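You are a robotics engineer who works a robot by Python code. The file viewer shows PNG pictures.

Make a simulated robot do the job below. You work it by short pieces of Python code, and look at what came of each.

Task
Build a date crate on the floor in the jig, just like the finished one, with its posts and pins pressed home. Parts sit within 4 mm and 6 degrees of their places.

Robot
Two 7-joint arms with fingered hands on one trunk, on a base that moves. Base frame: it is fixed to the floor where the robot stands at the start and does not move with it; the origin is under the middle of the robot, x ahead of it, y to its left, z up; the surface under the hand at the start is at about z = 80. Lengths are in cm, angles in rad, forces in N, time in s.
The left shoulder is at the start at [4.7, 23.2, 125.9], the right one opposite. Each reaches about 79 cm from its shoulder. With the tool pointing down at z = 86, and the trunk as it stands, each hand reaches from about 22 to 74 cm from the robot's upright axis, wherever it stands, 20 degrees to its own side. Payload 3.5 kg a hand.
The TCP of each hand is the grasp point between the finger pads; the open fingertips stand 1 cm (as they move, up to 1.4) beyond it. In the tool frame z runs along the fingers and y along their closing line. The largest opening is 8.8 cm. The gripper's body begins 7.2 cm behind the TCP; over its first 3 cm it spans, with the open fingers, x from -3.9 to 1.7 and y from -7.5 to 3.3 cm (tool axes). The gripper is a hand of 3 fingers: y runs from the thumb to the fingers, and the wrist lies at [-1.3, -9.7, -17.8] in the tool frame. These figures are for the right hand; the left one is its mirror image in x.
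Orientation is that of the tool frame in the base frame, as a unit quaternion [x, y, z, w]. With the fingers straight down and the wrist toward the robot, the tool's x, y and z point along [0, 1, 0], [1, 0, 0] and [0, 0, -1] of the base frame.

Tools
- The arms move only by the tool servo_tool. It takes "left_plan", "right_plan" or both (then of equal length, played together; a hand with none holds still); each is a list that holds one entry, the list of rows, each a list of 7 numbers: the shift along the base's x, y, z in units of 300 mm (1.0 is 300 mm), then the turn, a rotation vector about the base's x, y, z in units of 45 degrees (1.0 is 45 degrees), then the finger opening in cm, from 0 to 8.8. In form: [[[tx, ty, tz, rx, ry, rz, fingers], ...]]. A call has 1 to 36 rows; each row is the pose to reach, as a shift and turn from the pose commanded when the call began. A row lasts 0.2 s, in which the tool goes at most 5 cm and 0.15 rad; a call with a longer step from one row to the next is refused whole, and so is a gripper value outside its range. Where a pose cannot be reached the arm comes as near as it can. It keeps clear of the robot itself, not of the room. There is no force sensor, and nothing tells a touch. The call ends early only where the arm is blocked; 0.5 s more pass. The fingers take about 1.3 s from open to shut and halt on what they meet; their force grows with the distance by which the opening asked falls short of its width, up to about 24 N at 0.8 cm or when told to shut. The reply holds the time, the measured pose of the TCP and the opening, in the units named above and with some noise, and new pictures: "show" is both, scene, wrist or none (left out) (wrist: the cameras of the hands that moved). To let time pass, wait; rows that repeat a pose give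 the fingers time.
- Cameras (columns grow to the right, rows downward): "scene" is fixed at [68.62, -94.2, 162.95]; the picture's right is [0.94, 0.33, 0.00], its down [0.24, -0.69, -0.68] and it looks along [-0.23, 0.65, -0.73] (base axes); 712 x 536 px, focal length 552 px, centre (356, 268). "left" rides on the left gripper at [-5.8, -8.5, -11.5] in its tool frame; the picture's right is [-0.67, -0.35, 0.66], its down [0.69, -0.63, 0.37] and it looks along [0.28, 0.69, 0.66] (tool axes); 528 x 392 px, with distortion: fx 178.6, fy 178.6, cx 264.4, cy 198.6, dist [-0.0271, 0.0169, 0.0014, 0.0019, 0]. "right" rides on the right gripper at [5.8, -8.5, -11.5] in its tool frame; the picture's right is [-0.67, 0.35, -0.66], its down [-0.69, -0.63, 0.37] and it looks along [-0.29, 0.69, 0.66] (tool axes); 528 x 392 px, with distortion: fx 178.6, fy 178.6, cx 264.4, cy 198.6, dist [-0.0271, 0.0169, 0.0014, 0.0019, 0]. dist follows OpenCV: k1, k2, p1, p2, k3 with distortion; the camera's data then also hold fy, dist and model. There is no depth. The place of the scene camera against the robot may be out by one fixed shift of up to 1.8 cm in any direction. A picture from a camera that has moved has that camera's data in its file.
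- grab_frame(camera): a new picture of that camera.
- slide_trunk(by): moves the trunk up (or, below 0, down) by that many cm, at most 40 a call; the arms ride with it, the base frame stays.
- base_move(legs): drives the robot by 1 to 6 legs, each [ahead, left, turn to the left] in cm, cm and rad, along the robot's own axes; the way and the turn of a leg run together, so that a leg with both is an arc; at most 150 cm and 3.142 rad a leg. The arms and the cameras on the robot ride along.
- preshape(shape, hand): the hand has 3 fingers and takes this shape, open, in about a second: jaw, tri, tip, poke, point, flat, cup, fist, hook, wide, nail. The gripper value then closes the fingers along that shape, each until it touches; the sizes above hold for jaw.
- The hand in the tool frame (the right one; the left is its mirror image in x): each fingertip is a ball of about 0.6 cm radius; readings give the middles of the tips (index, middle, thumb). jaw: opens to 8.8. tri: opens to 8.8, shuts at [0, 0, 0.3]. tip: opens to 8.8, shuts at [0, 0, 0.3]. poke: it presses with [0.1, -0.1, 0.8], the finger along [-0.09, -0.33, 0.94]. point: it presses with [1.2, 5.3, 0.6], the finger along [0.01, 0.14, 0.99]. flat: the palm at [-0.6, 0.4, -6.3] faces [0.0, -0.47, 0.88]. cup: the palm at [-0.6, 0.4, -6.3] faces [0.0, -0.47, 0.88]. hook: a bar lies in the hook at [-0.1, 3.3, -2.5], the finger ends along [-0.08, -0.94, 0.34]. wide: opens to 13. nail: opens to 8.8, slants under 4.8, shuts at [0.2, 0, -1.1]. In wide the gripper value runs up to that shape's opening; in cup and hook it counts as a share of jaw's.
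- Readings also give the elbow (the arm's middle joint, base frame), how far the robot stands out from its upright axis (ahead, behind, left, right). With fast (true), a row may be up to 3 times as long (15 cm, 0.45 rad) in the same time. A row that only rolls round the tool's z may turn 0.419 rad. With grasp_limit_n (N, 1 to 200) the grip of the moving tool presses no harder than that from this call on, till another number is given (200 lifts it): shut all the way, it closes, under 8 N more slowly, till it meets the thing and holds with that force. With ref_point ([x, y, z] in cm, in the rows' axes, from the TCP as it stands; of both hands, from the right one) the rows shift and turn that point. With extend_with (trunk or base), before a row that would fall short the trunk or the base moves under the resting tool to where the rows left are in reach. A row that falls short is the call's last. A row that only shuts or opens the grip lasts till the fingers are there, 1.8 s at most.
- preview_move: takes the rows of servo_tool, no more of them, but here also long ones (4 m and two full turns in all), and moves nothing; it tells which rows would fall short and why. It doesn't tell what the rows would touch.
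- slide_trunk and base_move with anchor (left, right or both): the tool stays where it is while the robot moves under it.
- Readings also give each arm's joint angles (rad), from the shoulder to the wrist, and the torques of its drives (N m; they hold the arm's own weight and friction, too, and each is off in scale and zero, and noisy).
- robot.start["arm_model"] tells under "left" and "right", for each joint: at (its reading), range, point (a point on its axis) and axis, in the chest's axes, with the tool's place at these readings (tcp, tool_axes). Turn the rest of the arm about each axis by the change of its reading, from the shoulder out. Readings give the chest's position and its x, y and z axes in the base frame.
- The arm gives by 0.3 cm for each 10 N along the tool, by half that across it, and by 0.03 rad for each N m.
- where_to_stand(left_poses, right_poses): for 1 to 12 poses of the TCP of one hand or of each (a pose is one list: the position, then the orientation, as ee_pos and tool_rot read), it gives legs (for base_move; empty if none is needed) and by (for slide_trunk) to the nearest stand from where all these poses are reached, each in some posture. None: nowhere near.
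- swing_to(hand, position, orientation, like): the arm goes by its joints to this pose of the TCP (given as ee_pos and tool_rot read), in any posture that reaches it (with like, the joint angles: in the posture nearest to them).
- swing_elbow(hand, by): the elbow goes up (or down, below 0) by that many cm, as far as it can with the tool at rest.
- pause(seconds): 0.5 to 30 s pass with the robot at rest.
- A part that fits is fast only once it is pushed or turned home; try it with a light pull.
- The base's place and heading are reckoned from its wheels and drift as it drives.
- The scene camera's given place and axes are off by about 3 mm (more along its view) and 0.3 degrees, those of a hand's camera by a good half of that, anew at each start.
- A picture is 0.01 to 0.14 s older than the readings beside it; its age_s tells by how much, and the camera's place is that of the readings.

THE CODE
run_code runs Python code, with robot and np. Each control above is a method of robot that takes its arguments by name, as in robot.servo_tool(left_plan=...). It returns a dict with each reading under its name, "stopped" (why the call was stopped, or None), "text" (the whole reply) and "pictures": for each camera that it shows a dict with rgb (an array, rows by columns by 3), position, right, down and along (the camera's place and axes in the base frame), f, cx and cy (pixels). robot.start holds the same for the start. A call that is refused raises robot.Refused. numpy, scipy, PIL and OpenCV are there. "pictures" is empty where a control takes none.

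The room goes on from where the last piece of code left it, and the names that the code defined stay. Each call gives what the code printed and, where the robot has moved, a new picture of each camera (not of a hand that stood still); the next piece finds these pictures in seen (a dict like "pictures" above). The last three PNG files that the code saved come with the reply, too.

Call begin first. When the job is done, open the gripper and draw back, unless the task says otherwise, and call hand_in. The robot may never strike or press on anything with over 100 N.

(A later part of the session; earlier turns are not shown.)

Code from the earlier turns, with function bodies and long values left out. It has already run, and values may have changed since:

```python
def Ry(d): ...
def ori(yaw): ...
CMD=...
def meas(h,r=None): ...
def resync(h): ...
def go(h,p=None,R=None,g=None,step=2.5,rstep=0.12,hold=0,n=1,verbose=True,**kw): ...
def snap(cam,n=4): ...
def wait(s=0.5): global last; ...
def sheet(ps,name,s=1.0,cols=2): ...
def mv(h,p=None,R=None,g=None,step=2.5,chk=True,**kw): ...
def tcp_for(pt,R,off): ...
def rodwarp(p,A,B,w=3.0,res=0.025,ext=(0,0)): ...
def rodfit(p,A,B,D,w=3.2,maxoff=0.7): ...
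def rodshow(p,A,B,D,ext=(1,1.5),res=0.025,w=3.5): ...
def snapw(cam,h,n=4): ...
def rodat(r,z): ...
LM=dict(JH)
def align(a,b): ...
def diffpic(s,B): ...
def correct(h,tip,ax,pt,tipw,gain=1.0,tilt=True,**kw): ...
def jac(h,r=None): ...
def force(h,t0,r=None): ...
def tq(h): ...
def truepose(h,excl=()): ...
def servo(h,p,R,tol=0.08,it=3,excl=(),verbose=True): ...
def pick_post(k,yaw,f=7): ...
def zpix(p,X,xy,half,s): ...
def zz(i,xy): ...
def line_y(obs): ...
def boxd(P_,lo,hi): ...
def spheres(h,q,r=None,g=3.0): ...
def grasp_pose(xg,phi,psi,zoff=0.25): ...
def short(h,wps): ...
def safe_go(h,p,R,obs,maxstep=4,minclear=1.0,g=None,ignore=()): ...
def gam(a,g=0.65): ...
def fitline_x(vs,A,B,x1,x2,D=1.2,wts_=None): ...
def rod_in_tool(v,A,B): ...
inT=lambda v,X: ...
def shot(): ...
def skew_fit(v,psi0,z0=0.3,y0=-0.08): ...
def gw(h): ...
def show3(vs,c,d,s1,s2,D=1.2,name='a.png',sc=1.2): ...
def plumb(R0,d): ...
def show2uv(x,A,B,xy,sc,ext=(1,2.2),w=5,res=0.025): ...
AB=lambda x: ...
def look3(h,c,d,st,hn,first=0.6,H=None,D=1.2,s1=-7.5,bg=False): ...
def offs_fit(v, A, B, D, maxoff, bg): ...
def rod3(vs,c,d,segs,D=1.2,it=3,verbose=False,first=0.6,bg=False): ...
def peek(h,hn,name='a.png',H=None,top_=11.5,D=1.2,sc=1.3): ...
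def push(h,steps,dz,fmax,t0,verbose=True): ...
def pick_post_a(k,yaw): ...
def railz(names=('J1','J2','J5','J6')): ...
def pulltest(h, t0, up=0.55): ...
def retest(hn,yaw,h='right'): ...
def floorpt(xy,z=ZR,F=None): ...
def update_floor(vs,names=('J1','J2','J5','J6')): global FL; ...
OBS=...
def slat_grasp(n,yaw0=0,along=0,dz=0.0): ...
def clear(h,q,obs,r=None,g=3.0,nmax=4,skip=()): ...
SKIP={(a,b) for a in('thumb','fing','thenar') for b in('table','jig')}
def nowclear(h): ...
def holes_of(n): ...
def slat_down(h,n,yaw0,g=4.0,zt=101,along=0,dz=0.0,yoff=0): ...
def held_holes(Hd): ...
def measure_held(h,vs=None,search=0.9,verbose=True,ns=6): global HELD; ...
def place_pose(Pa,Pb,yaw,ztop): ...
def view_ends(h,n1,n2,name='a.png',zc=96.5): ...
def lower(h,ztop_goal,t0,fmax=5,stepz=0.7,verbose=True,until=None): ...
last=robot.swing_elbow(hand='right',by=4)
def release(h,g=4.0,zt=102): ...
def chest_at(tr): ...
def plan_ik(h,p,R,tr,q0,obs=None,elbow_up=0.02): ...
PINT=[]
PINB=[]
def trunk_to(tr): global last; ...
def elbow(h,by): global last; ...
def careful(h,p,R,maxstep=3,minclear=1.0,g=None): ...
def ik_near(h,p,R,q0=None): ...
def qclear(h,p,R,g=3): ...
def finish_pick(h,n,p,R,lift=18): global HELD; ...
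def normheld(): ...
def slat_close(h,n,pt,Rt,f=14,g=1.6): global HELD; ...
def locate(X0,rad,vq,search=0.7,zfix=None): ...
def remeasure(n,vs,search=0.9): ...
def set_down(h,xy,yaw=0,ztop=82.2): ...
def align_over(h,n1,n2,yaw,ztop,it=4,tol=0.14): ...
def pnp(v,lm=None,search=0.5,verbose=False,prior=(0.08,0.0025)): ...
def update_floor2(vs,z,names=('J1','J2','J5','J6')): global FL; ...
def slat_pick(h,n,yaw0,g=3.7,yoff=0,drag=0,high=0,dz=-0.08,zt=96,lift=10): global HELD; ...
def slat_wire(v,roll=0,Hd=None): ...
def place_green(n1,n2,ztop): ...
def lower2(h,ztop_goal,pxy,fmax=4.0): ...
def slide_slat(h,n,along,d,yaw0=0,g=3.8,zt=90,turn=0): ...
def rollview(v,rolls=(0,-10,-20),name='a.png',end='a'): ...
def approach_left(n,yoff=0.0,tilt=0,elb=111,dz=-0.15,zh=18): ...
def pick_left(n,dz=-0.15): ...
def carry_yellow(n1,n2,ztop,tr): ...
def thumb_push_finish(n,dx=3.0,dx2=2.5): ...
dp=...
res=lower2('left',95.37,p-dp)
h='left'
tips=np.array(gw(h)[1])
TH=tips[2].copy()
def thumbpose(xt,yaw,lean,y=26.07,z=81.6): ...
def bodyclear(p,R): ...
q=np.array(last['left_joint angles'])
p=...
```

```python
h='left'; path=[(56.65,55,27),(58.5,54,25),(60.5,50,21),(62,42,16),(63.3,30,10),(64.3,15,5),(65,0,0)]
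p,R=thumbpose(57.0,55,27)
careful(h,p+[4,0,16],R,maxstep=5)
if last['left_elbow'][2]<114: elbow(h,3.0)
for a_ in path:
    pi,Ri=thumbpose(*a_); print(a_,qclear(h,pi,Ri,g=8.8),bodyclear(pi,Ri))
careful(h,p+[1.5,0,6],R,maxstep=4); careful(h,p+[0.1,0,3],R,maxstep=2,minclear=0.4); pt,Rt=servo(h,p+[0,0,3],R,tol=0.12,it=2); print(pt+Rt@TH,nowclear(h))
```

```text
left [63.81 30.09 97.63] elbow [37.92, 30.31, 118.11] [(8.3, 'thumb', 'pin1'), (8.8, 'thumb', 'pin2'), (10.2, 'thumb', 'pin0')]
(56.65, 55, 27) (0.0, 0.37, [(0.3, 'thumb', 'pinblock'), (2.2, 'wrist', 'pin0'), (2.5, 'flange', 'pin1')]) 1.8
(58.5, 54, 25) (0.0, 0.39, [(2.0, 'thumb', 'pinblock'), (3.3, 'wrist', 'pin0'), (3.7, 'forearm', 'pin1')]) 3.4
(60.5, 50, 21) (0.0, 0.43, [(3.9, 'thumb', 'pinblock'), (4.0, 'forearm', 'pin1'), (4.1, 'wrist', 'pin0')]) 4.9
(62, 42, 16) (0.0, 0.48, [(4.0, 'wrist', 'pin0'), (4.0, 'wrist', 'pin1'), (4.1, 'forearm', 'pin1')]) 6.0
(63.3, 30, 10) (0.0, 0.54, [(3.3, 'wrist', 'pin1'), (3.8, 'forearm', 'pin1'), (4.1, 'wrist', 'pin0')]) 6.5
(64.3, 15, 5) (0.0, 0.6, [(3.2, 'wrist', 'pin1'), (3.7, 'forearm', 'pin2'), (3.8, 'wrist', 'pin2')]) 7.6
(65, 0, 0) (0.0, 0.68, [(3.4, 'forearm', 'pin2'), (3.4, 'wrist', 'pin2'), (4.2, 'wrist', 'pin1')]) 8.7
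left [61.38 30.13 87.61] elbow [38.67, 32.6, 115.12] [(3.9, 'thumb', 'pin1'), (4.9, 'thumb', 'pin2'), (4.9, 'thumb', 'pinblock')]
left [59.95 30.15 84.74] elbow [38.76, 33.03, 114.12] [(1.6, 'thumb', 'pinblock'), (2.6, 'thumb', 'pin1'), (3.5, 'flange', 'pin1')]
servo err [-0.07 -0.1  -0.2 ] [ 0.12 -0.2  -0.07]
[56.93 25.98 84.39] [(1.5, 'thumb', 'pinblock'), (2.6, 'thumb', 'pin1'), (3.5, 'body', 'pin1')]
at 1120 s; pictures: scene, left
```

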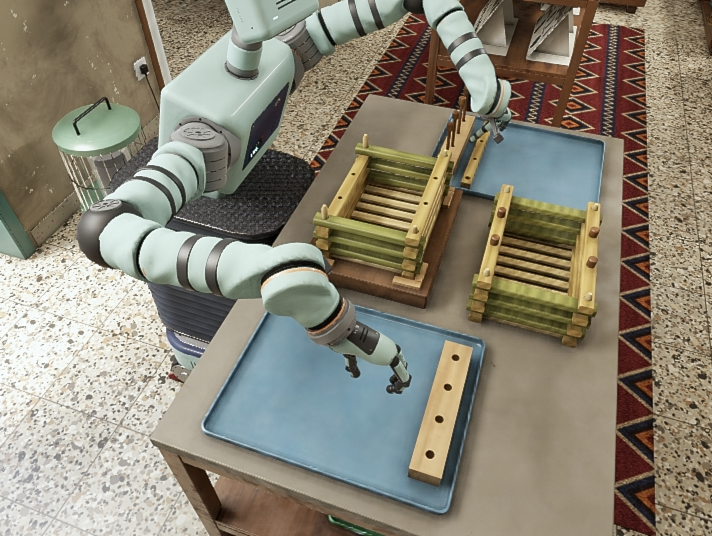

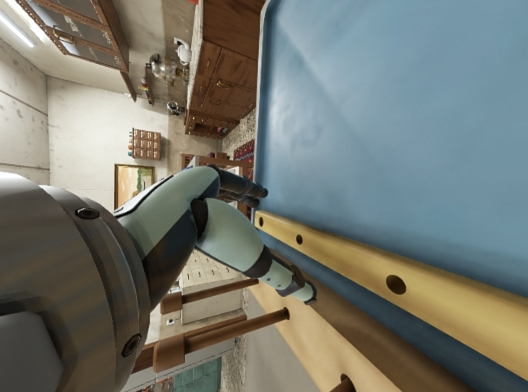

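```python
h='left'; off=CMD[h]['p']-pt; t0=tq(h); print(off)
for xt,z in((56.85,83.4),(56.7,82.5),(56.7,81.75)):
    pi,Ri=thumbpose(xt,55,27,z=z); go(h,pi+off,Ri,step=0.4,verbose=False); F=force(h,t0); m_=meas(h); print(m_[0]+m_[1]@TH,F)
    if np.linalg.norm(F)>6: raise RuntimeError('force')
for k in holes_of('Y0'): LM.pop(k,None)
for a_ in path[1:3]:
    pi,Ri=thumbpose(*a_,z=81.75); go(h,pi+off,Ri,step=0.5,rstep=0.04,verbose=False); m_=meas(h); print(m_[0]+m_[1]@TH,force(h,t0),nowclear(h)[0])
```

```text
[ 0.24 -0.03  0.29]
[57.13 26.08 83.56] [ 0.49  0.08 -0.52]
[56.89 26.13 82.61] [ 0.26 -0.71  0.09]
[56.9  26.17 82.03] [ 0.9  -0.33  0.24]
[58.64 25.97 82.  ] [-0.65  0.26  0.26] (1.9, 'thumb', 'pinblock')
[60.7  26.16 81.91] [ 0.01  0.02 -0.98] (3.6, 'thumb', 'pinblock')
at 1126 s; pictures: scene, left
```

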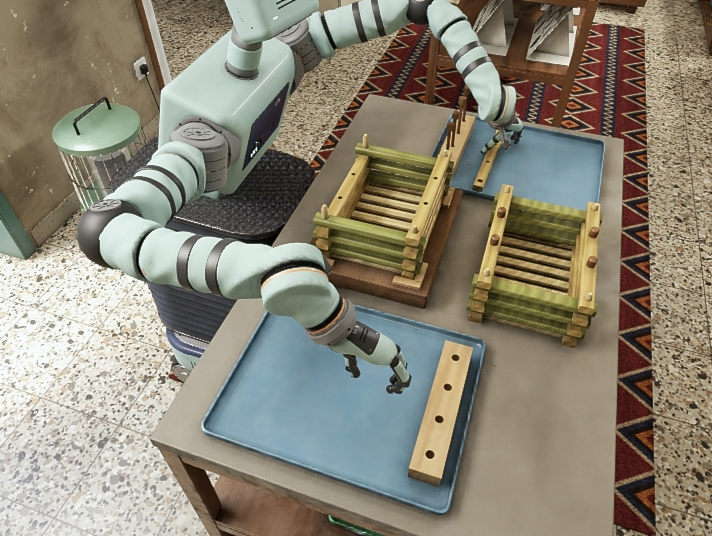

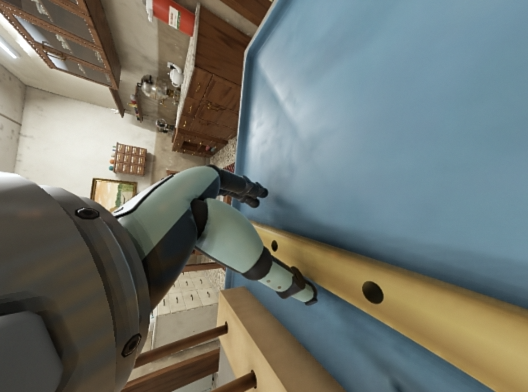

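```python
h='left'
for a_ in path[3:]:
    pi,Ri=thumbpose(*a_,z=81.65); go(h,pi+off*0.4,Ri,step=0.6,rstep=0.05,verbose=False); m_=meas(h); print(m_[0]+m_[1]@TH,nowclear(h)[0])
thumb_push_finish('Y0',dx=1.5,dx2=1.5)
```

```text
[62.07 26.06 81.76] (3.6, 'wrist', 'pin1')
[63.38 26.08 81.86] (2.9, 'wrist', 'pin1')
[64.27 26.28 81.6 ] (2.8, 'wrist', 'pin1')
[65.09 25.91 81.77] (3.1, 'forearm', 'pin2')
[71.4  26.05 81.71] [ 2.65 -0.79 -2.65]
(2.33, [[-0.69, 1.72, 0.33], [0.73, 1.75, 0.23], [-0.07, -1.47, 0.19]])
Y0 moved [ 1.19 -0.96] [-1.25 -0.83] n 7 res 0.11
Y0 moved [ 0. -0.] [ 0. -0.] n 7 res 0.11
(array([74.26, 37.02, 82.22]), array([71.78, 13.15, 82.22]))
at 1142 s; pictures: scene, left
```

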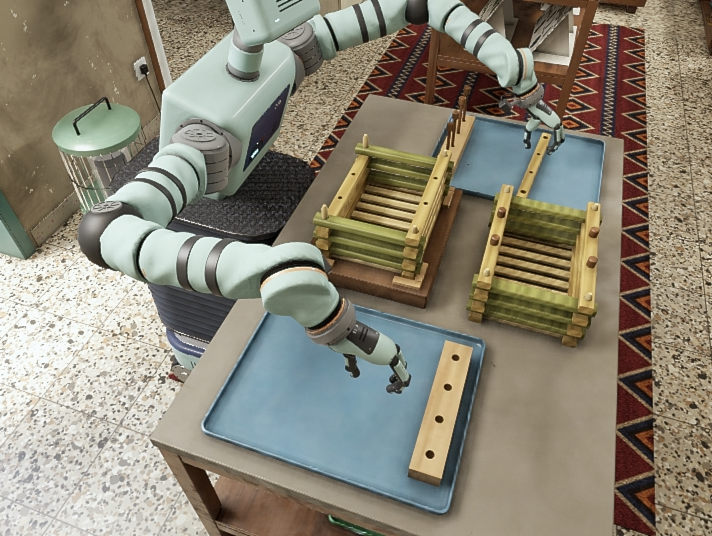

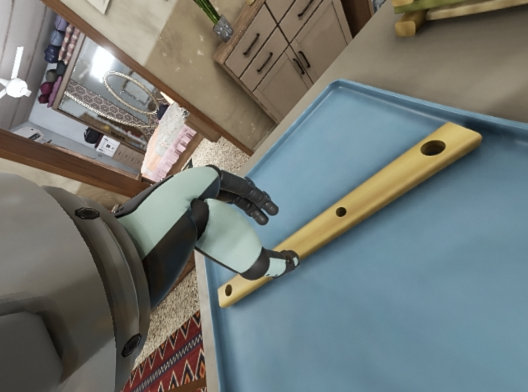

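```python
pick_left('Y0',dz=-0.2)
if (HELD['a'][2]+HELD['b'][2])/2<-0.4:
    e,dp,p=carry_yellow('J0','J3',95.37,-26)
```

```text
left [72.91 25.14 84.41] elbow [37.74, 39.41, 108.22] [(5.8, 'forearm', 'pin2'), (6.1, 'forearm', 'pin3'), (7.2, 'wrist', 'pin2')]
servo err [ 0.07  0.06 -0.1 ] [ 0.01  0.16 -0.07]
(0.0, 0.8, [(3.7, 'forearm', 'pin2'), (4.2, 'forearm', 'pin3'), (5.6, 'body', 'table')])
servo err [ 0.09 -0.   -0.05] [ 0.01  0.16 -0.07]
[(3.5, 'forearm', 'pin2'), (3.8, 'forearm', 'pin3'), (5.3, 'body', 'table')]
(2.17, [[-0.66, 1.62, 0.27], [0.8, 1.6, 0.37], [0.04, -1.57, 0.25]])
seen [('left', 0), ('left', 1), ('left', 3), ('scene', 1), ('scene', 2), ('scene', 3)] res 1.77 a [11.82 -0.2  -0.47] b [-12.18  -0.16  -0.54] 1.97
[ 73.19  25.07 102.4 ] [(18.9, 'forearm', 'pin3'), (19.0, 'forearm', 'pin2'), (19.0, 'thumb', 'pin1')] [36.84, 37.35, 114.47]
trunk [-14.0, 31.5] [5.28, -0.05, 105.93]
trunk [-26.0, 19.5] [0.5, -0.06, 118.89]
(0.0, 0.38, [(10.4, 'fing', 'gN'), (10.5, 'fing', 'J0'), (10.9, 'fing', 'gS')]) (0.0, 0.32, [(9.0, 'body', 'J0'), (9.1, 'fing', 'gN'), (9.6, 'fing', 'gS')])
left [ 37.39  -9.4  103.9 ] elbow [29.88, 15.36, 137.92] [(12.5, 'fing', 'J0'), (13.2, 'thumb', 'J0'), (13.4, 'fing', 'J3')]
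left [37.44 -9.55 98.06] elbow [31.08, 13.4, 134.43] [(9.9, 'fing', 'J0'), (10.1, 'fing', 'gN'), (10.6, 'body', 'J0')]
(0.0, 0.32, [(9.0, 'body', 'J0'), (9.1, 'fing', 'gN'), (9.6, 'fing', 'gS')])
seen [('left', 0), ('left', 1), ('left', 3), ('scene', 0), ('scene', 1), ('scene', 3)] res 0.15 a [12.11 -0.   -0.65] b [-11.89   0.16  -0.88] 2.03
  ea [-0.03  0.02  0.05] eb [0.04 0.02 0.15] tries 1
0.04656712314309768 [-0.02  0.05  0.11] [37.46 -9.68 98.03]
at 1166 s; pictures: scene, left, b.png
```

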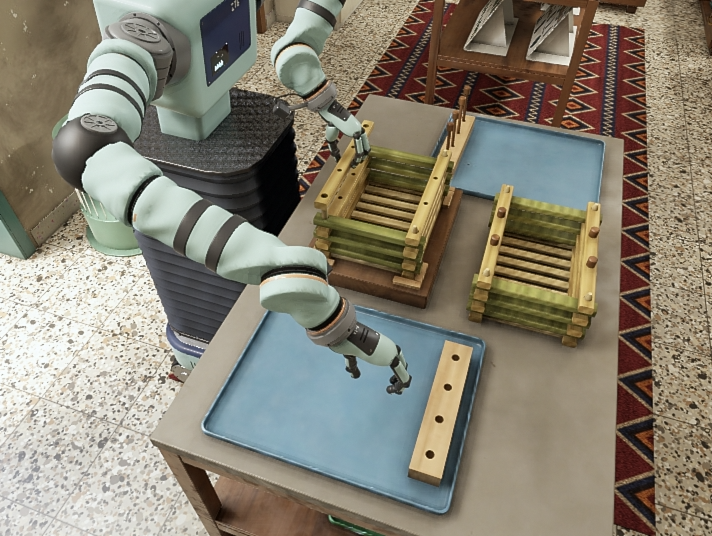

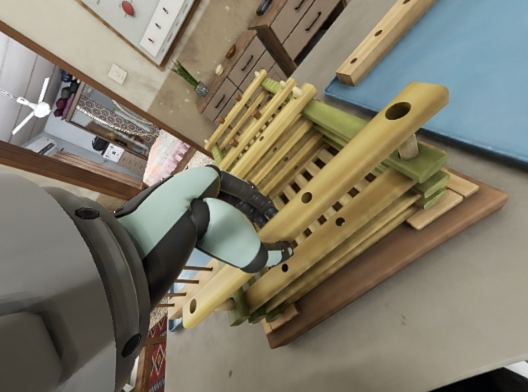

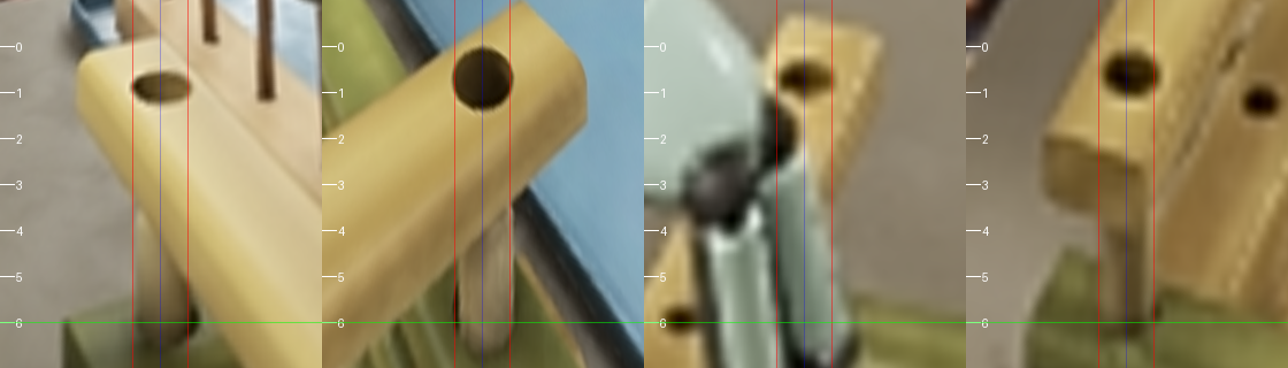

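```python
res=lower2('left',95.37,p-dp)
if res=='seated':
    release('left',zt=105); OBS['yN']=([36.2,-23.8,80],[38.7,4.4,95.4])
    for n in('J1','J2','J5','J6'): LM.pop(n,None)
    vs=[snap('scene',8),snap('left',4)]
    mv('left',[46,-2,108],ori(0),step=2,verbose=False); vs+=[snap('left',4),snap('scene',8)]
    mv('left',[52,6,108],ori(-20),step=2,verbose=False); vs+=[snap('left',4),snap('scene',8)]
    update_floor2(vs,95.37)
```

```text
seated 97.99:-3.2 97.46:-1.1 97.03:-1.9 96.52:-1.2 95.87:-2.1 95.64:-2.3 95.33:-1.7 95.29:0.3 95.25:5.7 F [ 2.3  -1.51  5.69]
left at [ 37.53  -9.55 105.1 ] err [-0.08  0.04  0.1 ] rot err deg [-0.31 -0.25 -0.07] grip 3.94 t 1176.6
J1 [37.4  -5.77 95.41] 0.9
J2 [ 37.49 -13.77  95.42] 0.6
J5 [54.41 -5.61 95.4 ] 0.3
J6 [ 54.48 -13.61  95.39] 0.2
floor [45.92 -9.69] 0.19
at 1180 s; pictures: scene, left
```

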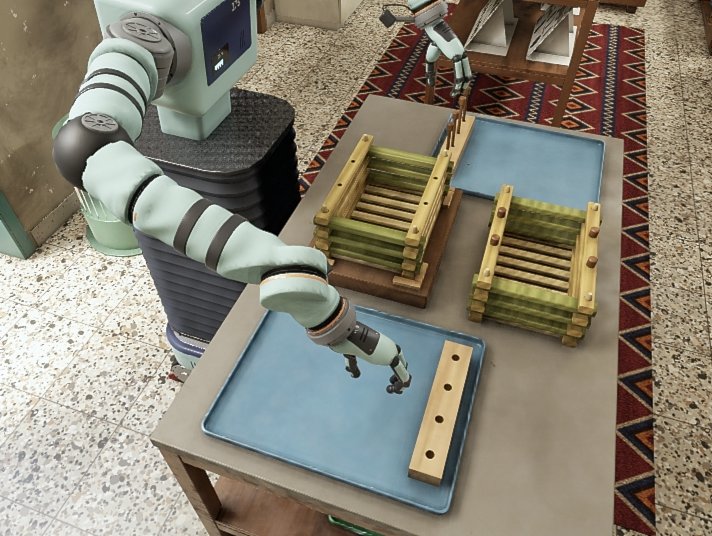

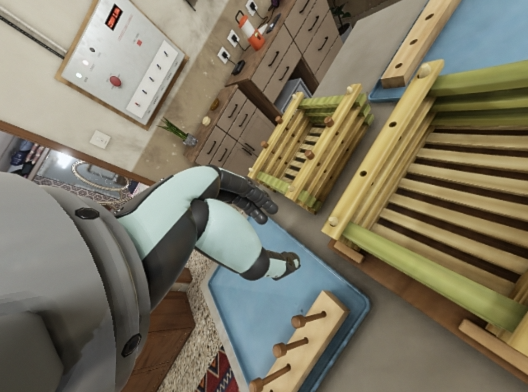

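```python
h='left'; LM['J1']=np.array([37.42,-5.76,95.40]); LM['J2']=np.array([37.48,-13.76,95.40]); LM['J5']=np.array([54.42,-5.61,95.40]); LM['J6']=np.array([54.48,-13.61,95.40])
print(list(LM)); trunk_to(-20)
mv(h,[52.6,20,101],ori(0),g=3.4,step=2.5,verbose=False); v1=snap(h,5); s=snap('scene',10)
mv(h,[54,24,101],ori(-60),step=2.5,verbose=False); v2=snap(h,5)
mv(h,[52.6,17.7,101],ori(0),step=2.5,verbose=False); v3=snap(h,5)
ims=[]
for i in range(4):
    for x in(v1,v2,s): ims.append(rodshow(x,PINT[i],PINB[i],0.7,ext=(1.2,1),w=2.8))
sheet(ims,'a.png',1.2,cols=12)
```

```text
['B0', 'B1', 'B2', 'B3', 'J5', 'J6', 'J1', 'J2']
trunk [-20.0, 25.5] [2.65, -0.17, 112.48]
at 1188 s; pictures: scene, left, a.png
```

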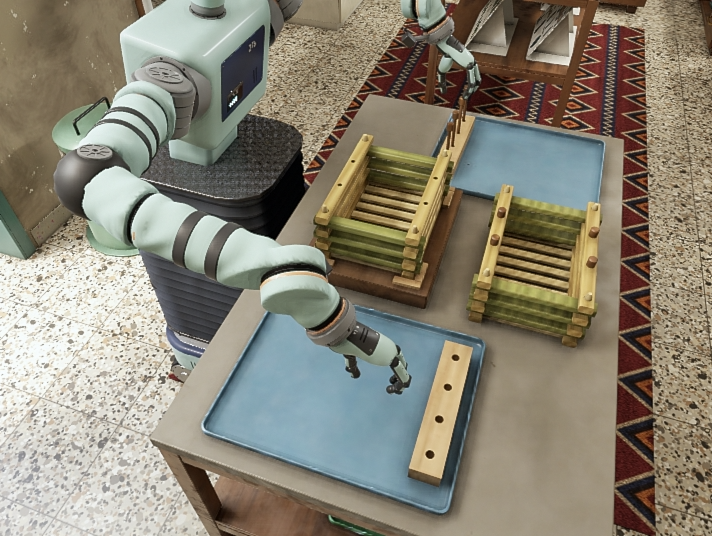

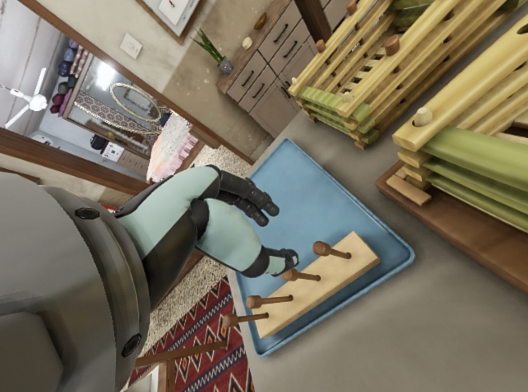

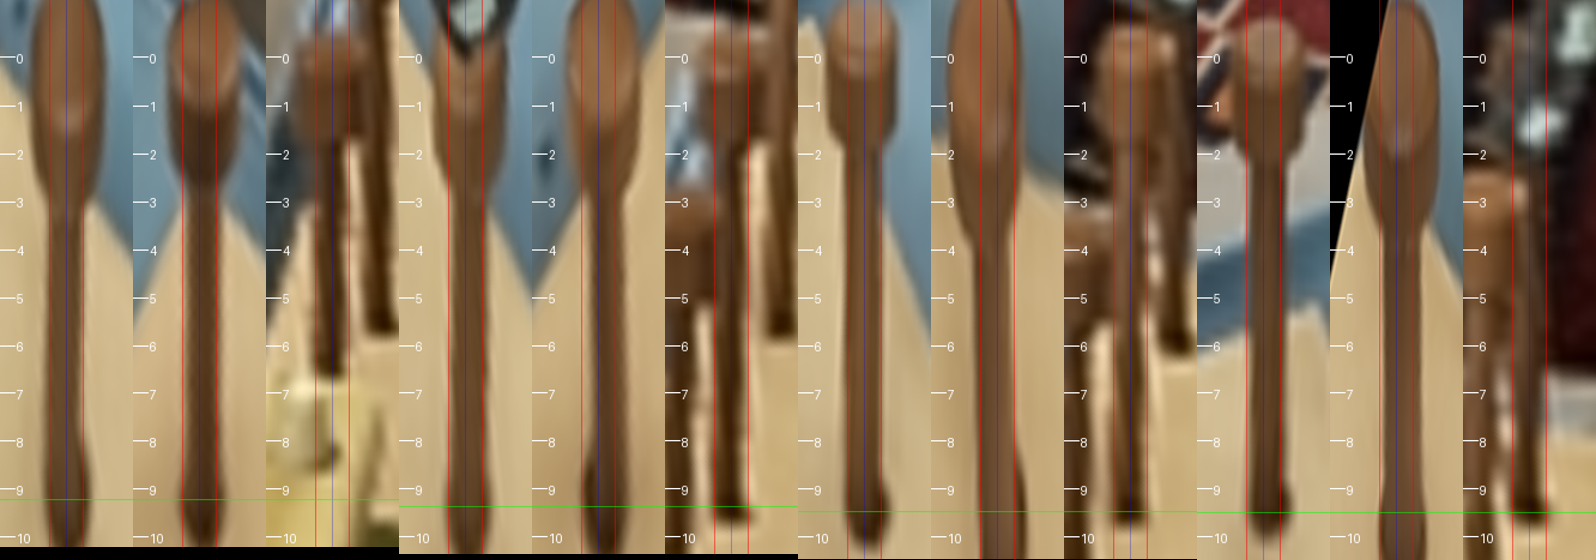

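```python
def pin_grasp(i,yaw=0,depth=0.65):
    d=PINB[i]-PINT[i]; d/=np.linalg.norm(d); R=align(np.array([0,0,-1.]),d)@ori(yaw)
    return tcp_for(PINT[i]+depth*d,R,[0,0.08,0.28]),R,d
def pin_view(i,name='a.png'):
    v=snap('left',5); s=snap('scene',10)
    sheet([rodshow(x,PINT[i],PINB[i],0.7,ext=(2.5,1),w=6) for x in(v,s)],name,1.2); return v,s
h='left'; p,R,d=pin_grasp(0); print(p,qclear(h,p,R)[:2])
mv(h,p-3*d,R,g=3.0,step=1.5,verbose=False); servo(h,p-3*d,R,tol=0.08,it=2)
go(h,CMD[h]['p']+3*d,step=0.6,hold=1,verbose=False); pt,Rt=servo(h,p,R,tol=0.08,it=3); print(gw(h))
v,s=pin_view(0)
f=rodfit(v,PINT[0]+3.5*d,PINB[0]-1.2*d,0.7,maxoff=0.5); print(f['a'],f['b'],f['d'],f['n'])
```

```text
[52.49 17.66 92.8 ] (0.0, 0.39)
servo err [0.01 0.05 0.09] [-0.04 -0.04  0.16]
servo err [-0.07 -0.02 -0.02] [ 0.21  0.19 -0.32]
(2.98, [[-0.64, 2.09, 0.41], [0.65, 2.14, 0.31], [0.05, -2.08, 0.23]])
0.05433769572395758 0.0038289385092993575 0.6922637713054389 [-0.54  0.84 -0.05]
at 1193 s; pictures: scene, left, a.png
```

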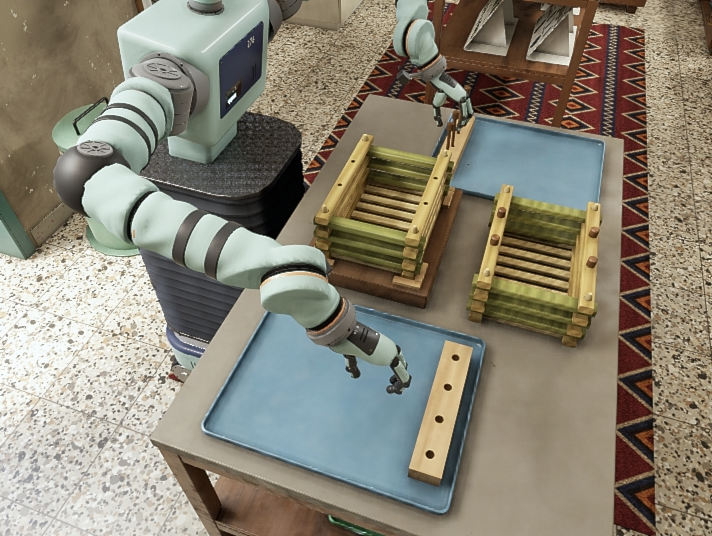

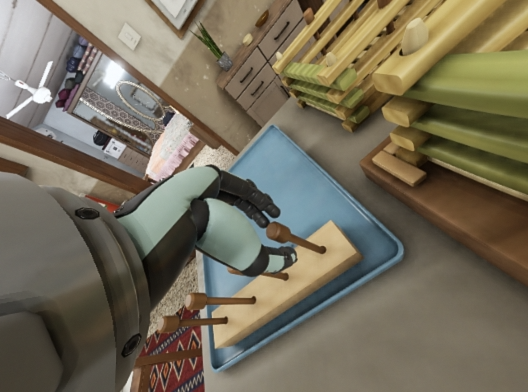

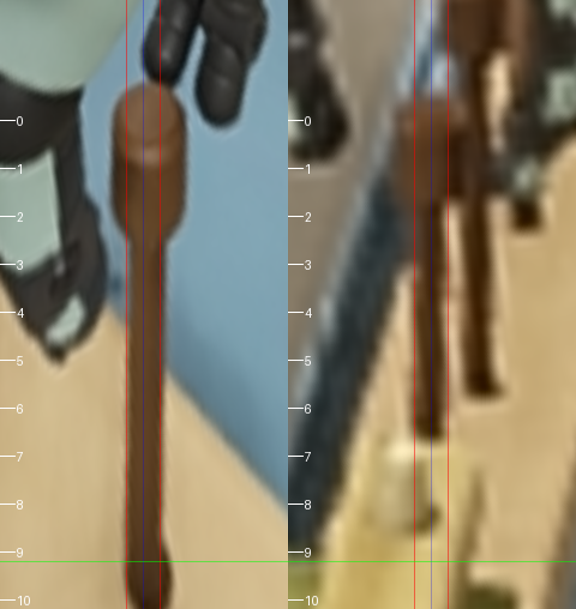

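```python
h='left'; pm,Rm=meas(h); U=rodwarp(v,PINT[0],PINB[0])[2]; print(U,Rm.T@(PINT[0]+0.65*d+0.11*U-pm))
go(h,g=1.9,n=3,grasp_limit_n=6,verbose=False); print(gw(h)); go(h,g=0.7,verbose=False); wait(0.5) if 'wait' in globals() else None; print(gw(h))
v,s=pin_view(0)
```

```text
[ 0.55 -0.83  0.06] [-0.07  0.21  0.26]
(2.1, [[-0.74, 1.54, 0.3], [0.63, 1.51, 0.33], [-0.02, -1.37, 0.18]])
(1.07, [[-0.81, 1.08, 0.34], [0.64, 1.08, 0.29], [-0.01, -1.07, 0.18]])
at 1196 s; pictures: scene, left, a.png
```

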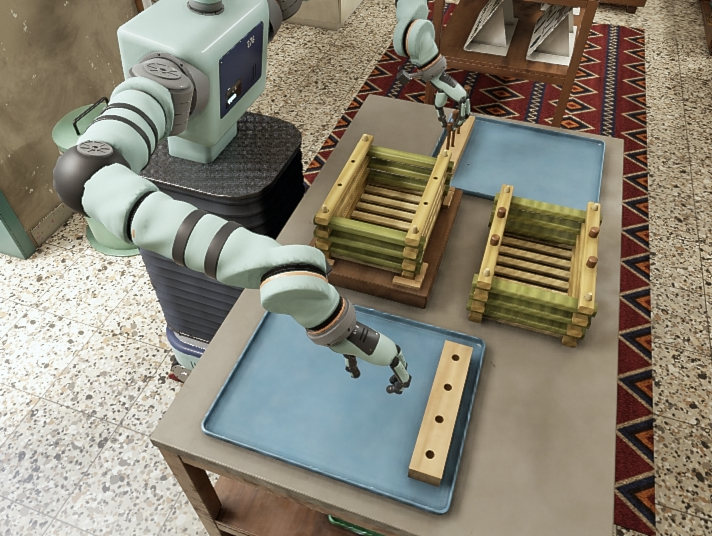

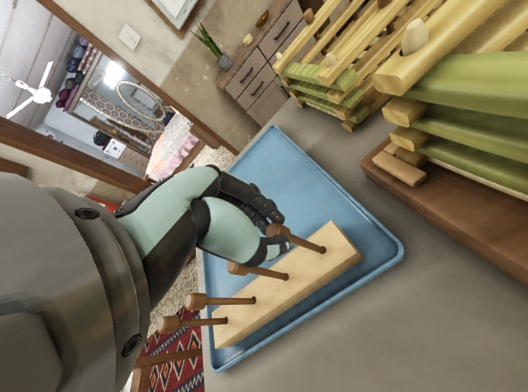

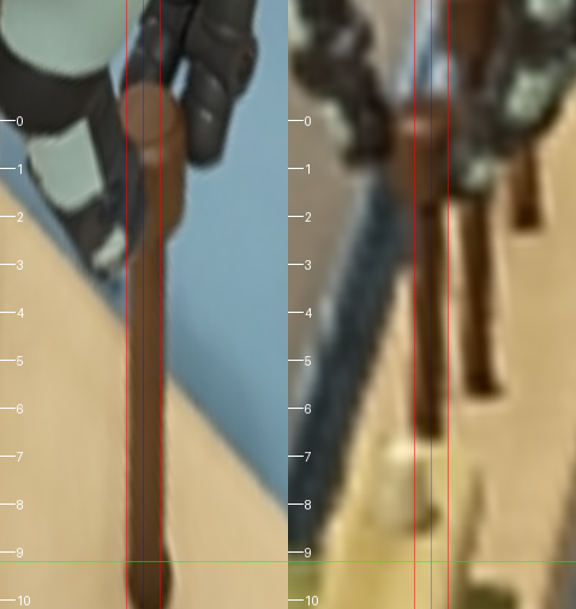

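```python
h='left'; t0=tq(h)
go(h,CMD[h]['p']-2*d,step=0.4,verbose=False); print(force(h,t0),gw(h))
go(h,CMD[h]['p']-3*d,step=0.5,hold=2,verbose=False); print(force(h,t0),gw(h))
v=snapw(h,h,5); s=snapw('scene',h,10)
rod=np.array([0,0.1,0,0.1]); PZ=12.25
sheet([rodshow(x,x['htcp']+x['hR']@rodat(rod,0),x['htcp']+x['hR']@rodat(rod,PZ),0.7,ext=(2,1.5),w=6) for x in(v,s)],'a.png',1.2)
```

```text
[-3.16  1.08  2.53] (1.06, [[-0.81, 1.08, 0.34], [0.64, 1.08, 0.29], [-0.01, -1.07, 0.18]])
[-5.26  3.15  4.24] (1.06, [[-0.81, 1.08, 0.34], [0.64, 1.08, 0.29], [-0.16, -1.03, 0.22]])
at 1199 s; pictures: scene, left, a.png
```

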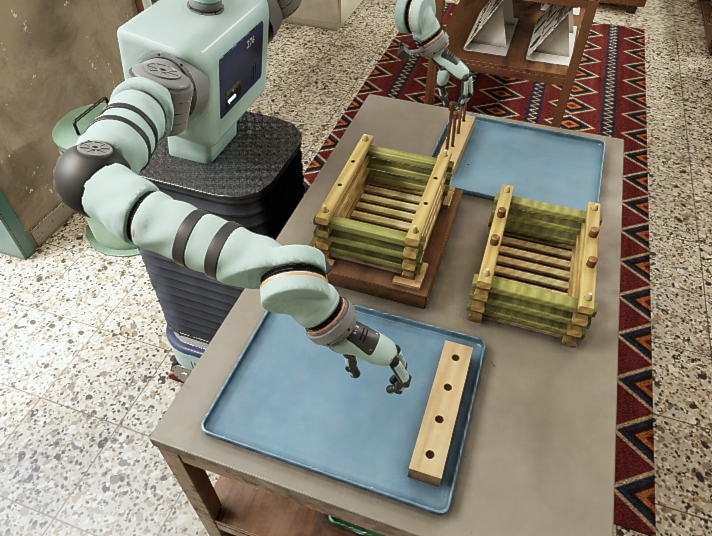

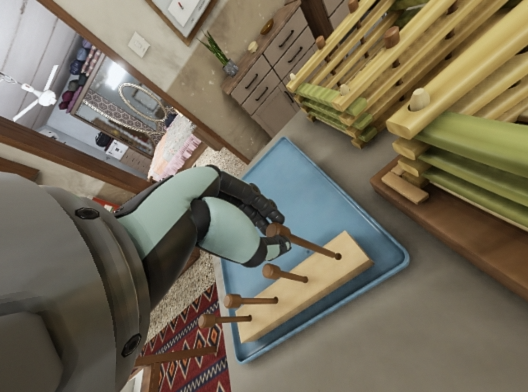

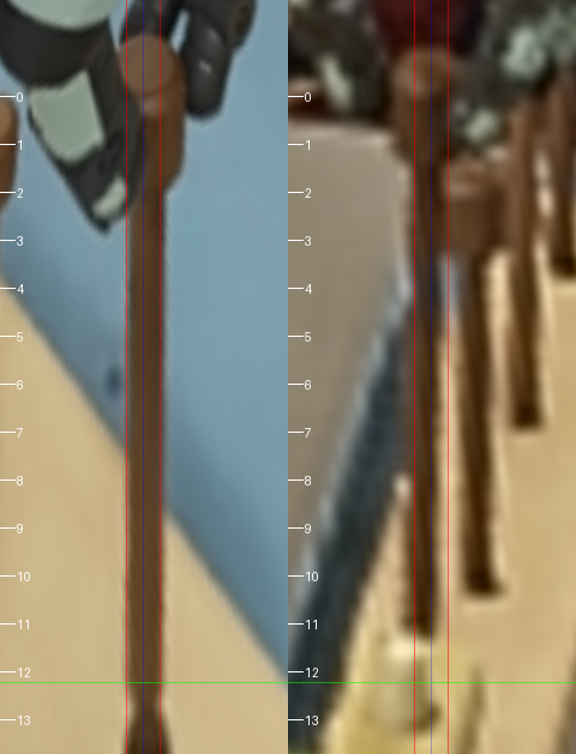

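```python
h='left'; go(h,CMD[h]['p']+[0,0,3],step=0.8,verbose=False); mv(h,[54,17,111],ori(0),step=1.5,hold=2,verbose=False)
v=snapw(h,h,5); s=snapw('scene',h,10)
sheet([rodshow(x,x['htcp']+x['hR']@rodat(rod,0),x['htcp']+x['hR']@rodat(rod,PZ),0.7,ext=(2,1.5),w=6) for x in(v,s)],'a.png',1.2); print(gw(h))
for n,tr in(('J5',-20),('J6',-20),('J1',-26),('J2',-26),('J1',-32),('J2',-32)):
    for z in(109,96.4):
        print(n,tr,z,plan_ik(h,np.r_[LM[n][:2],z],ori(0),tr,np.array(last['left_joint angles']))[1:])
```

```text
(1.2, [[-0.67, 1.1, 0.33], [0.8, 1.12, 0.25], [-0.16, -1.03, 0.22]])
J5 -20 109 (0.0, 0.91, [(14.4, 'fing', 'yF'), (14.5, 'thumb', 'yF')], array([ 36.61,  23.13, 124.6 ]))
J5 -20 96.4 (0.0, 0.88, [(2.5, 'thumb', 'yF'), (2.8, 'fing', 'yF')], array([ 38.49,  23.63, 116.19]))
J6 -20 109 (0.0, 0.65, [(14.5, 'fing', 'yF'), (14.5, 'thumb', 'yF')], array([ 35.85,  14.69, 122.96]))
J6 -20 96.4 (0.0, 0.6, [(2.5, 'thumb', 'yF'), (2.8, 'fing', 'yF')], array([ 37.45,  15.4 , 115.48]))
J1 -26 109 (0.0, 0.48, [(14.5, 'fing', 'yN'), (14.5, 'thumb', 'yN')], array([ 31.45,  21.99, 137.27]))
J1 -26 96.4 (0.0, 0.3, [(2.5, 'thumb', 'yN'), (2.9, 'fing', 'yN')], array([ 35.94,  20.68, 125.32]))
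J2 -26 109 (0.0, 0.54, [(14.5, 'fing', 'yN'), (14.5, 'thumb', 'yN')], array([ 30.95,  14.62, 135.72]))
J2 -26 96.4 (0.0, 0.37, [(2.5, 'thumb', 'yN'), (2.9, 'fing', 'yN')], array([ 34.3 ,  13.23, 125.19]))
J1 -32 109 (0.0, 0.46, [(14.5, 'fing', 'yN'), (14.5, 'thumb', 'yN')], array([ 32.14,  21.42, 138.37]))
J1 -32 96.4 (0.0, 0.39, [(2.5, 'thumb', 'yN'), (2.9, 'fing', 'yN')], array([ 34.57,  22.85, 119.74]))
J2 -32 109 (0.0, 0.51, [(14.5, 'fing', 'yN'), (14.5, 'thumb', 'yN')], array([ 31.15,  14.07, 137.18]))
J2 -32 96.4 (0.0, 0.44, [(2.5, 'thumb', 'yN'), (2.9, 'fing', 'yN')], array([ 33.45,  14.82, 121.03]))
at 1202 s; pictures: scene, left, a.png
```

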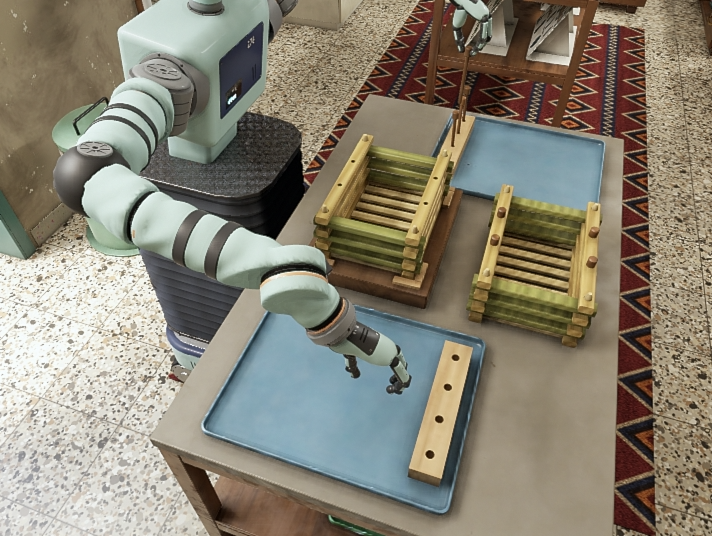

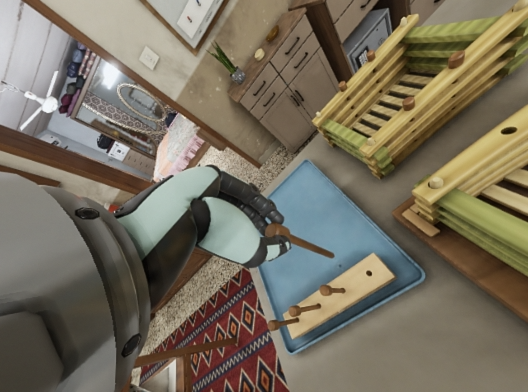

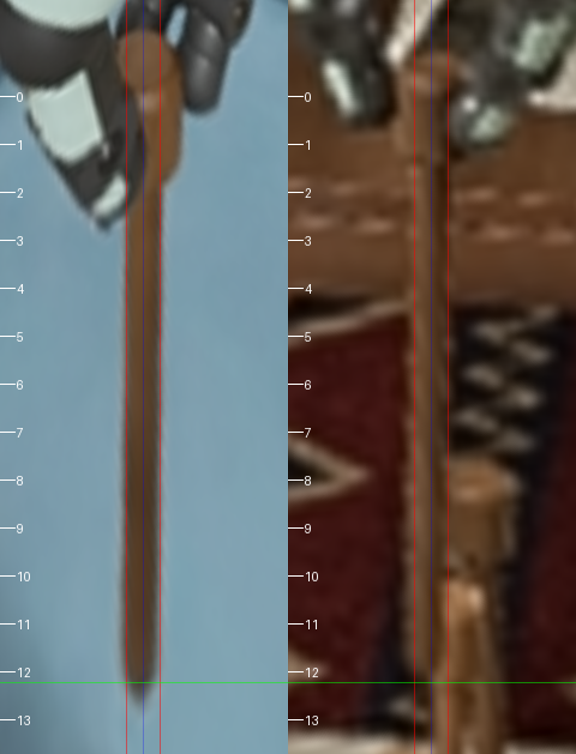

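```python
PH={n:LM[n].copy() for n in('J1','J2','J5','J6')}
def pin_meas(hn,rod,name='a.png',hole=True,fit=True,zs=(3.2,11.2)):
    h='left'; H=PH[hn]; v=snapw(h,h,5); s=snapw('scene',h,10); pt,Rt,q=pnp(v); s['htcp'],s['hR']=pt,Rt
    rod=np.array(rod,float)
    if fit:
        for k in range(2):
            Am=[];bm=[];log=[]
            for x in(v,s):
                f=rodfit(x,x['htcp']+x['hR']@rodat(rod,zs[0]),x['htcp']+x['hR']@rodat(rod,zs[1]),0.7,maxoff=0.45 if k==0 else 0.15)
                n=x['hR'].T@f['n']; o=x['hR'].T@(f['o']-x['htcp']); log.append(np.round([f['a'],f['b'],f['d'],f['sc']],2))
                for z in zs:
                    s_=z/9; Am.append([n[0]*(1-s_),n[1]*(1-s_),n[0]*s_,n[1]*s_]); bm.append(n@o-n[2]*z)
            Am+=[[0.5,0,0,0],[0,0.5,0,0]]; bm+=[0.5*rod[0],0.5*rod[1]]
            rod=np.linalg.lstsq(np.array(Am),np.array(bm),rcond=None)[0]
        print('fit',log)
    tip=pt+Rt@rodat(rod,PZ); ax=Rt@(rodat(rod,9)-rodat(rod,0))/9
    print('pnp dp',pt-v['tcp'],'rod',rod,'tip-hole',tip-H,'tilt deg',np.degrees(ax[:2]),gw(h)[0])
    Hm=v['tcp']+v['R']@Rt.T@(H-pt); up=v['R']@Rt.T@np.array([0,0,1.]); T=max(pt[2]-H[2],4)
    ims=[rodshow(x,x['htcp']+x['hR']@rodat(rod,0),x['htcp']+x['hR']@rodat(rod,PZ),0.7,ext=(1.5,T-PZ+1.5),w=4) for x in(v,s)]
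    ims+=[rodshow(v,Hm+up*T,Hm,0.7,ext=(1.5,1.5),w=4),rodshow(s,H+[0,0,T],H,0.7,ext=(1.5,1.5),w=4)]
    sheet(ims,name,1.25,cols=4); print('U',rodwarp(v,Hm+up*T,Hm)[2],rodwarp(s,H+[0,0,T],H)[2],'50 px/cm; axes at x=100,300,500,700')
    return rod,tip,ax,pt,Rt
h='left'; mv(h,np.r_[PH['J5'][:2]-[0.05,0],111.5],ori(0),step=2,verbose=False); mv(h,np.r_[PH['J5'][:2]-[0.05,0],110.2],ori(0),step=1,hold=2,verbose=False)
rod,tip,ax,pt,Rt=pin_meas('J5',[0,0.1,0,0.05])
```

```text
fit [array([-0.  , -0.  ,  0.68,  0.49]), array([-0.01, -0.01,  0.6 ,  0.69])]
pnp dp [0.02 0.08 0.02] rod [-0.04  0.05 -0.08 -0.19] tip-hole [-0.34  0.12  2.39] tilt deg [-1.62 -0.18] 1.2
U [ 0.55 -0.84 -0.  ] [0.99 0.15 0.  ] 50 px/cm; axes at x=100,300,500,700
at 1206 s; pictures: scene, left, a.png
```

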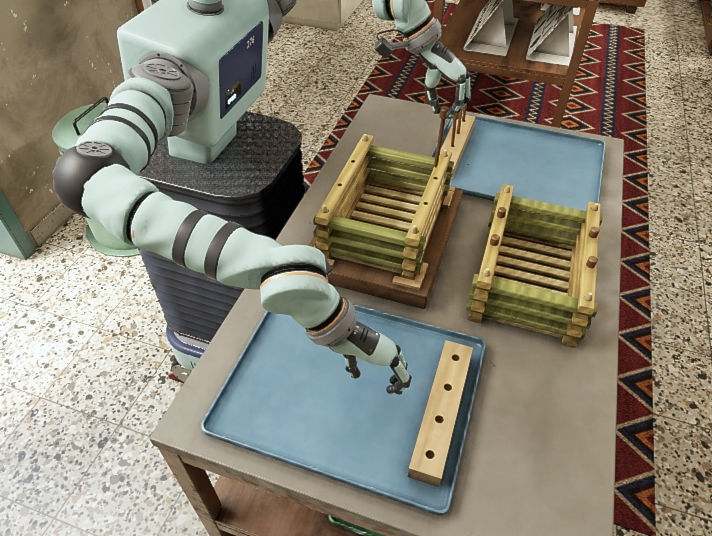

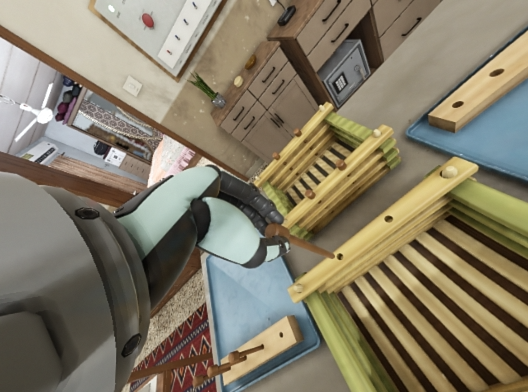

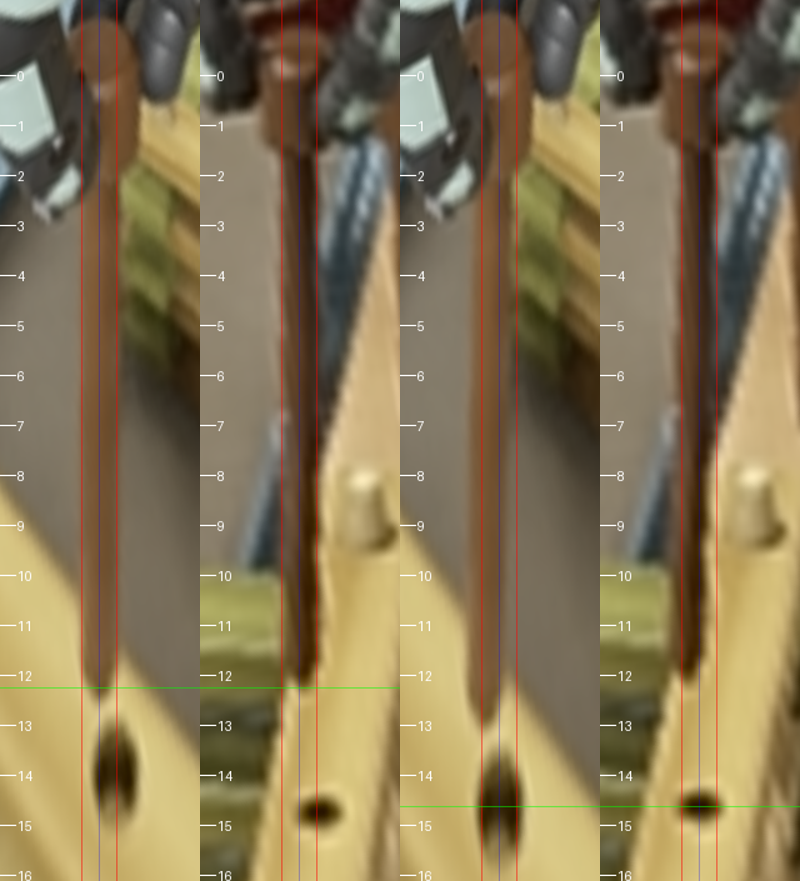

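```python
PZ=12.15
correct(h,tip,ax,pt,PH['J5']+[0,0,0.6],verbose=False)
rod,tip,ax,pt,Rt=pin_meas('J5',rod)
```

```text
fit [array([-0.03,  0.  ,  0.72,  0.5 ]), array([ 0.  , -0.  ,  0.58,  0.74])]
pnp dp [ 0.04  0.06 -0.02] rod [ 0.05  0.07  0.09 -0.19] tip-hole [-0.04  0.02  0.72] tilt deg [-0.2  0.7] 1.2
U [ 0.54 -0.84 -0.  ] [0.99 0.15 0.  ] 50 px/cm; axes at x=100,300,500,700
at 1207 s; pictures: scene, left, a.png
```

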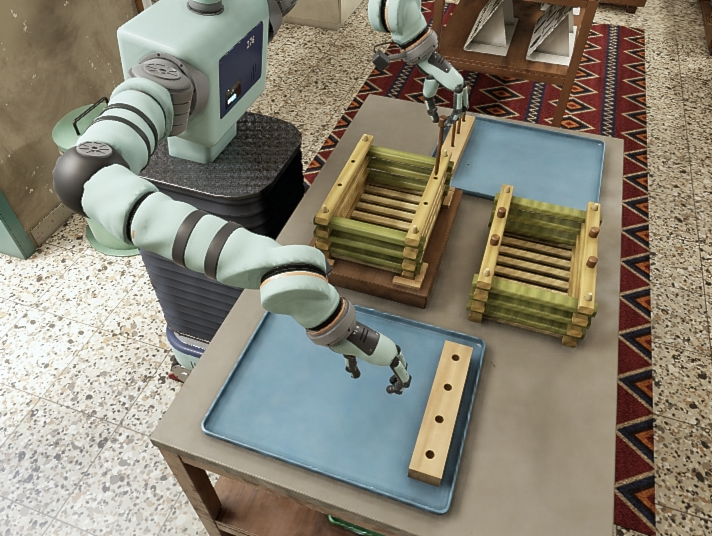

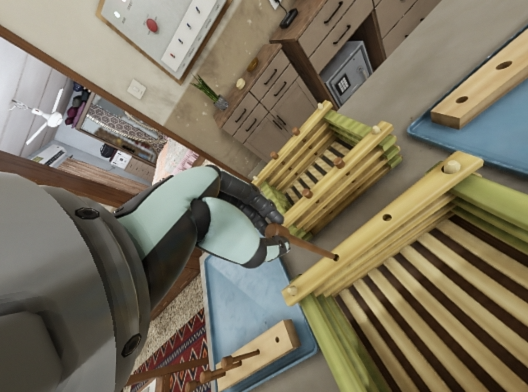

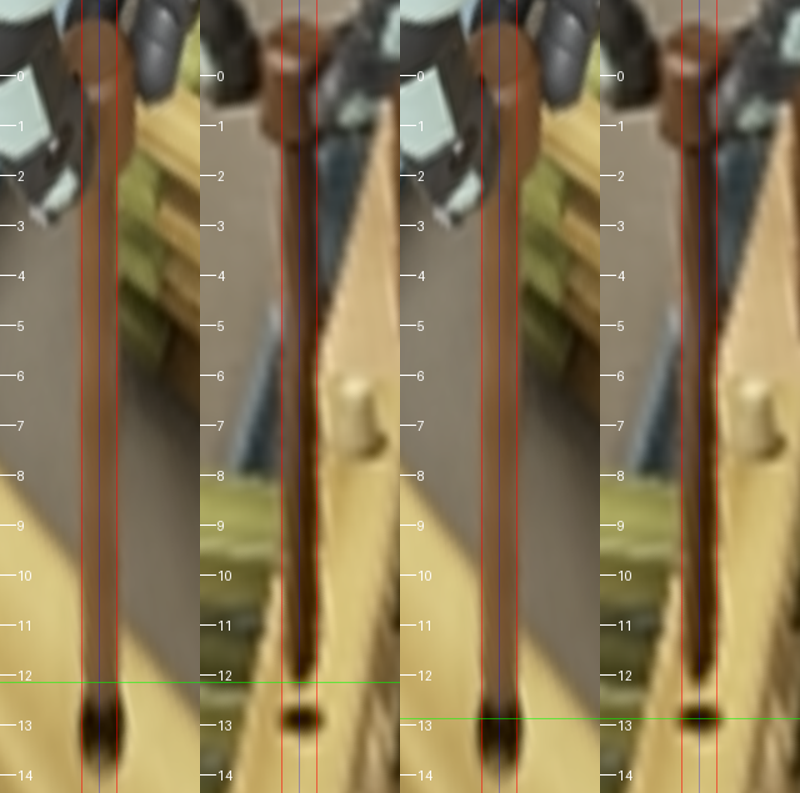

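```python
def headpatch(n=2):
    v=snap('left',n); I=v['f32'][218:252,262:304]; w=np.clip((I[...,0]-I[...,2]-18)/12,0,1)*np.clip((I[...,0]/np.maximum(I[...,1],1)-1.22)/0.08,0,1)
    yy,xx=np.mgrid[218:252,262:304]; m=w*(xx<292); return np.array([(xx*m).sum()/m.sum(),(yy*m).sum()/m.sum(),m.sum()])
def pin_down(hn,steps,xy,fmax=3.5,slip=0.7):
    h='left'; t0=tq(h); h0=headpatch(3); log=[]
    for dz in steps:
        pm,Rm=meas(h); cor=np.clip((xy-pm[:2])*0.4,-0.05,0.05)
        go(h,CMD[h]['p']+[cor[0],cor[1],-dz],step=0.3,verbose=False); F=force(h,t0); hp=headpatch()-h0; pm,Rm=meas(h)
        print('tip z %.2f'%((pm+Rm@rodat(rod,PZ))[2]),'xy err',pm[:2]-xy,'F',F,'head px',hp.round(1),gw(h)[0])
        if F[2]>fmax or np.abs(hp[:2]).max()>slip or last['stopped']: return False
    return True
xy=meas(h)[0][:2]-(tip-PH['J5'])[:2]
ok=pin_down('J5',[0.4,0.35,0.3,0.3,0.4,0.5],xy); print(ok)
rod2,tip,ax,pt,Rt=pin_meas('J5',rod,zs=(3.2,9.5))
```

```text
tip z 95.83 xy err [-0.05  0.07] F [ 0.31 -0.25 -0.94] head px [-0.1  1.2 24.2] 1.15
False
fit [array([ 0.  , -0.  ,  0.68,  0.5 ]), array([ 0.06, -0.02,  0.58,  0.7 ])]
pnp dp [-0.11 -0.   -0.07] rod [ 0.11  0.29  0.41 -0.18] tip-hole [-0.28  0.4   0.36] tilt deg [-1.64  2.27] 1.15
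U [ 0.55 -0.83  0.  ] [0.99 0.15 0.  ] 50 px/cm; axes at x=100,300,500,700
at 1208 s; pictures: scene, left, a.png
```

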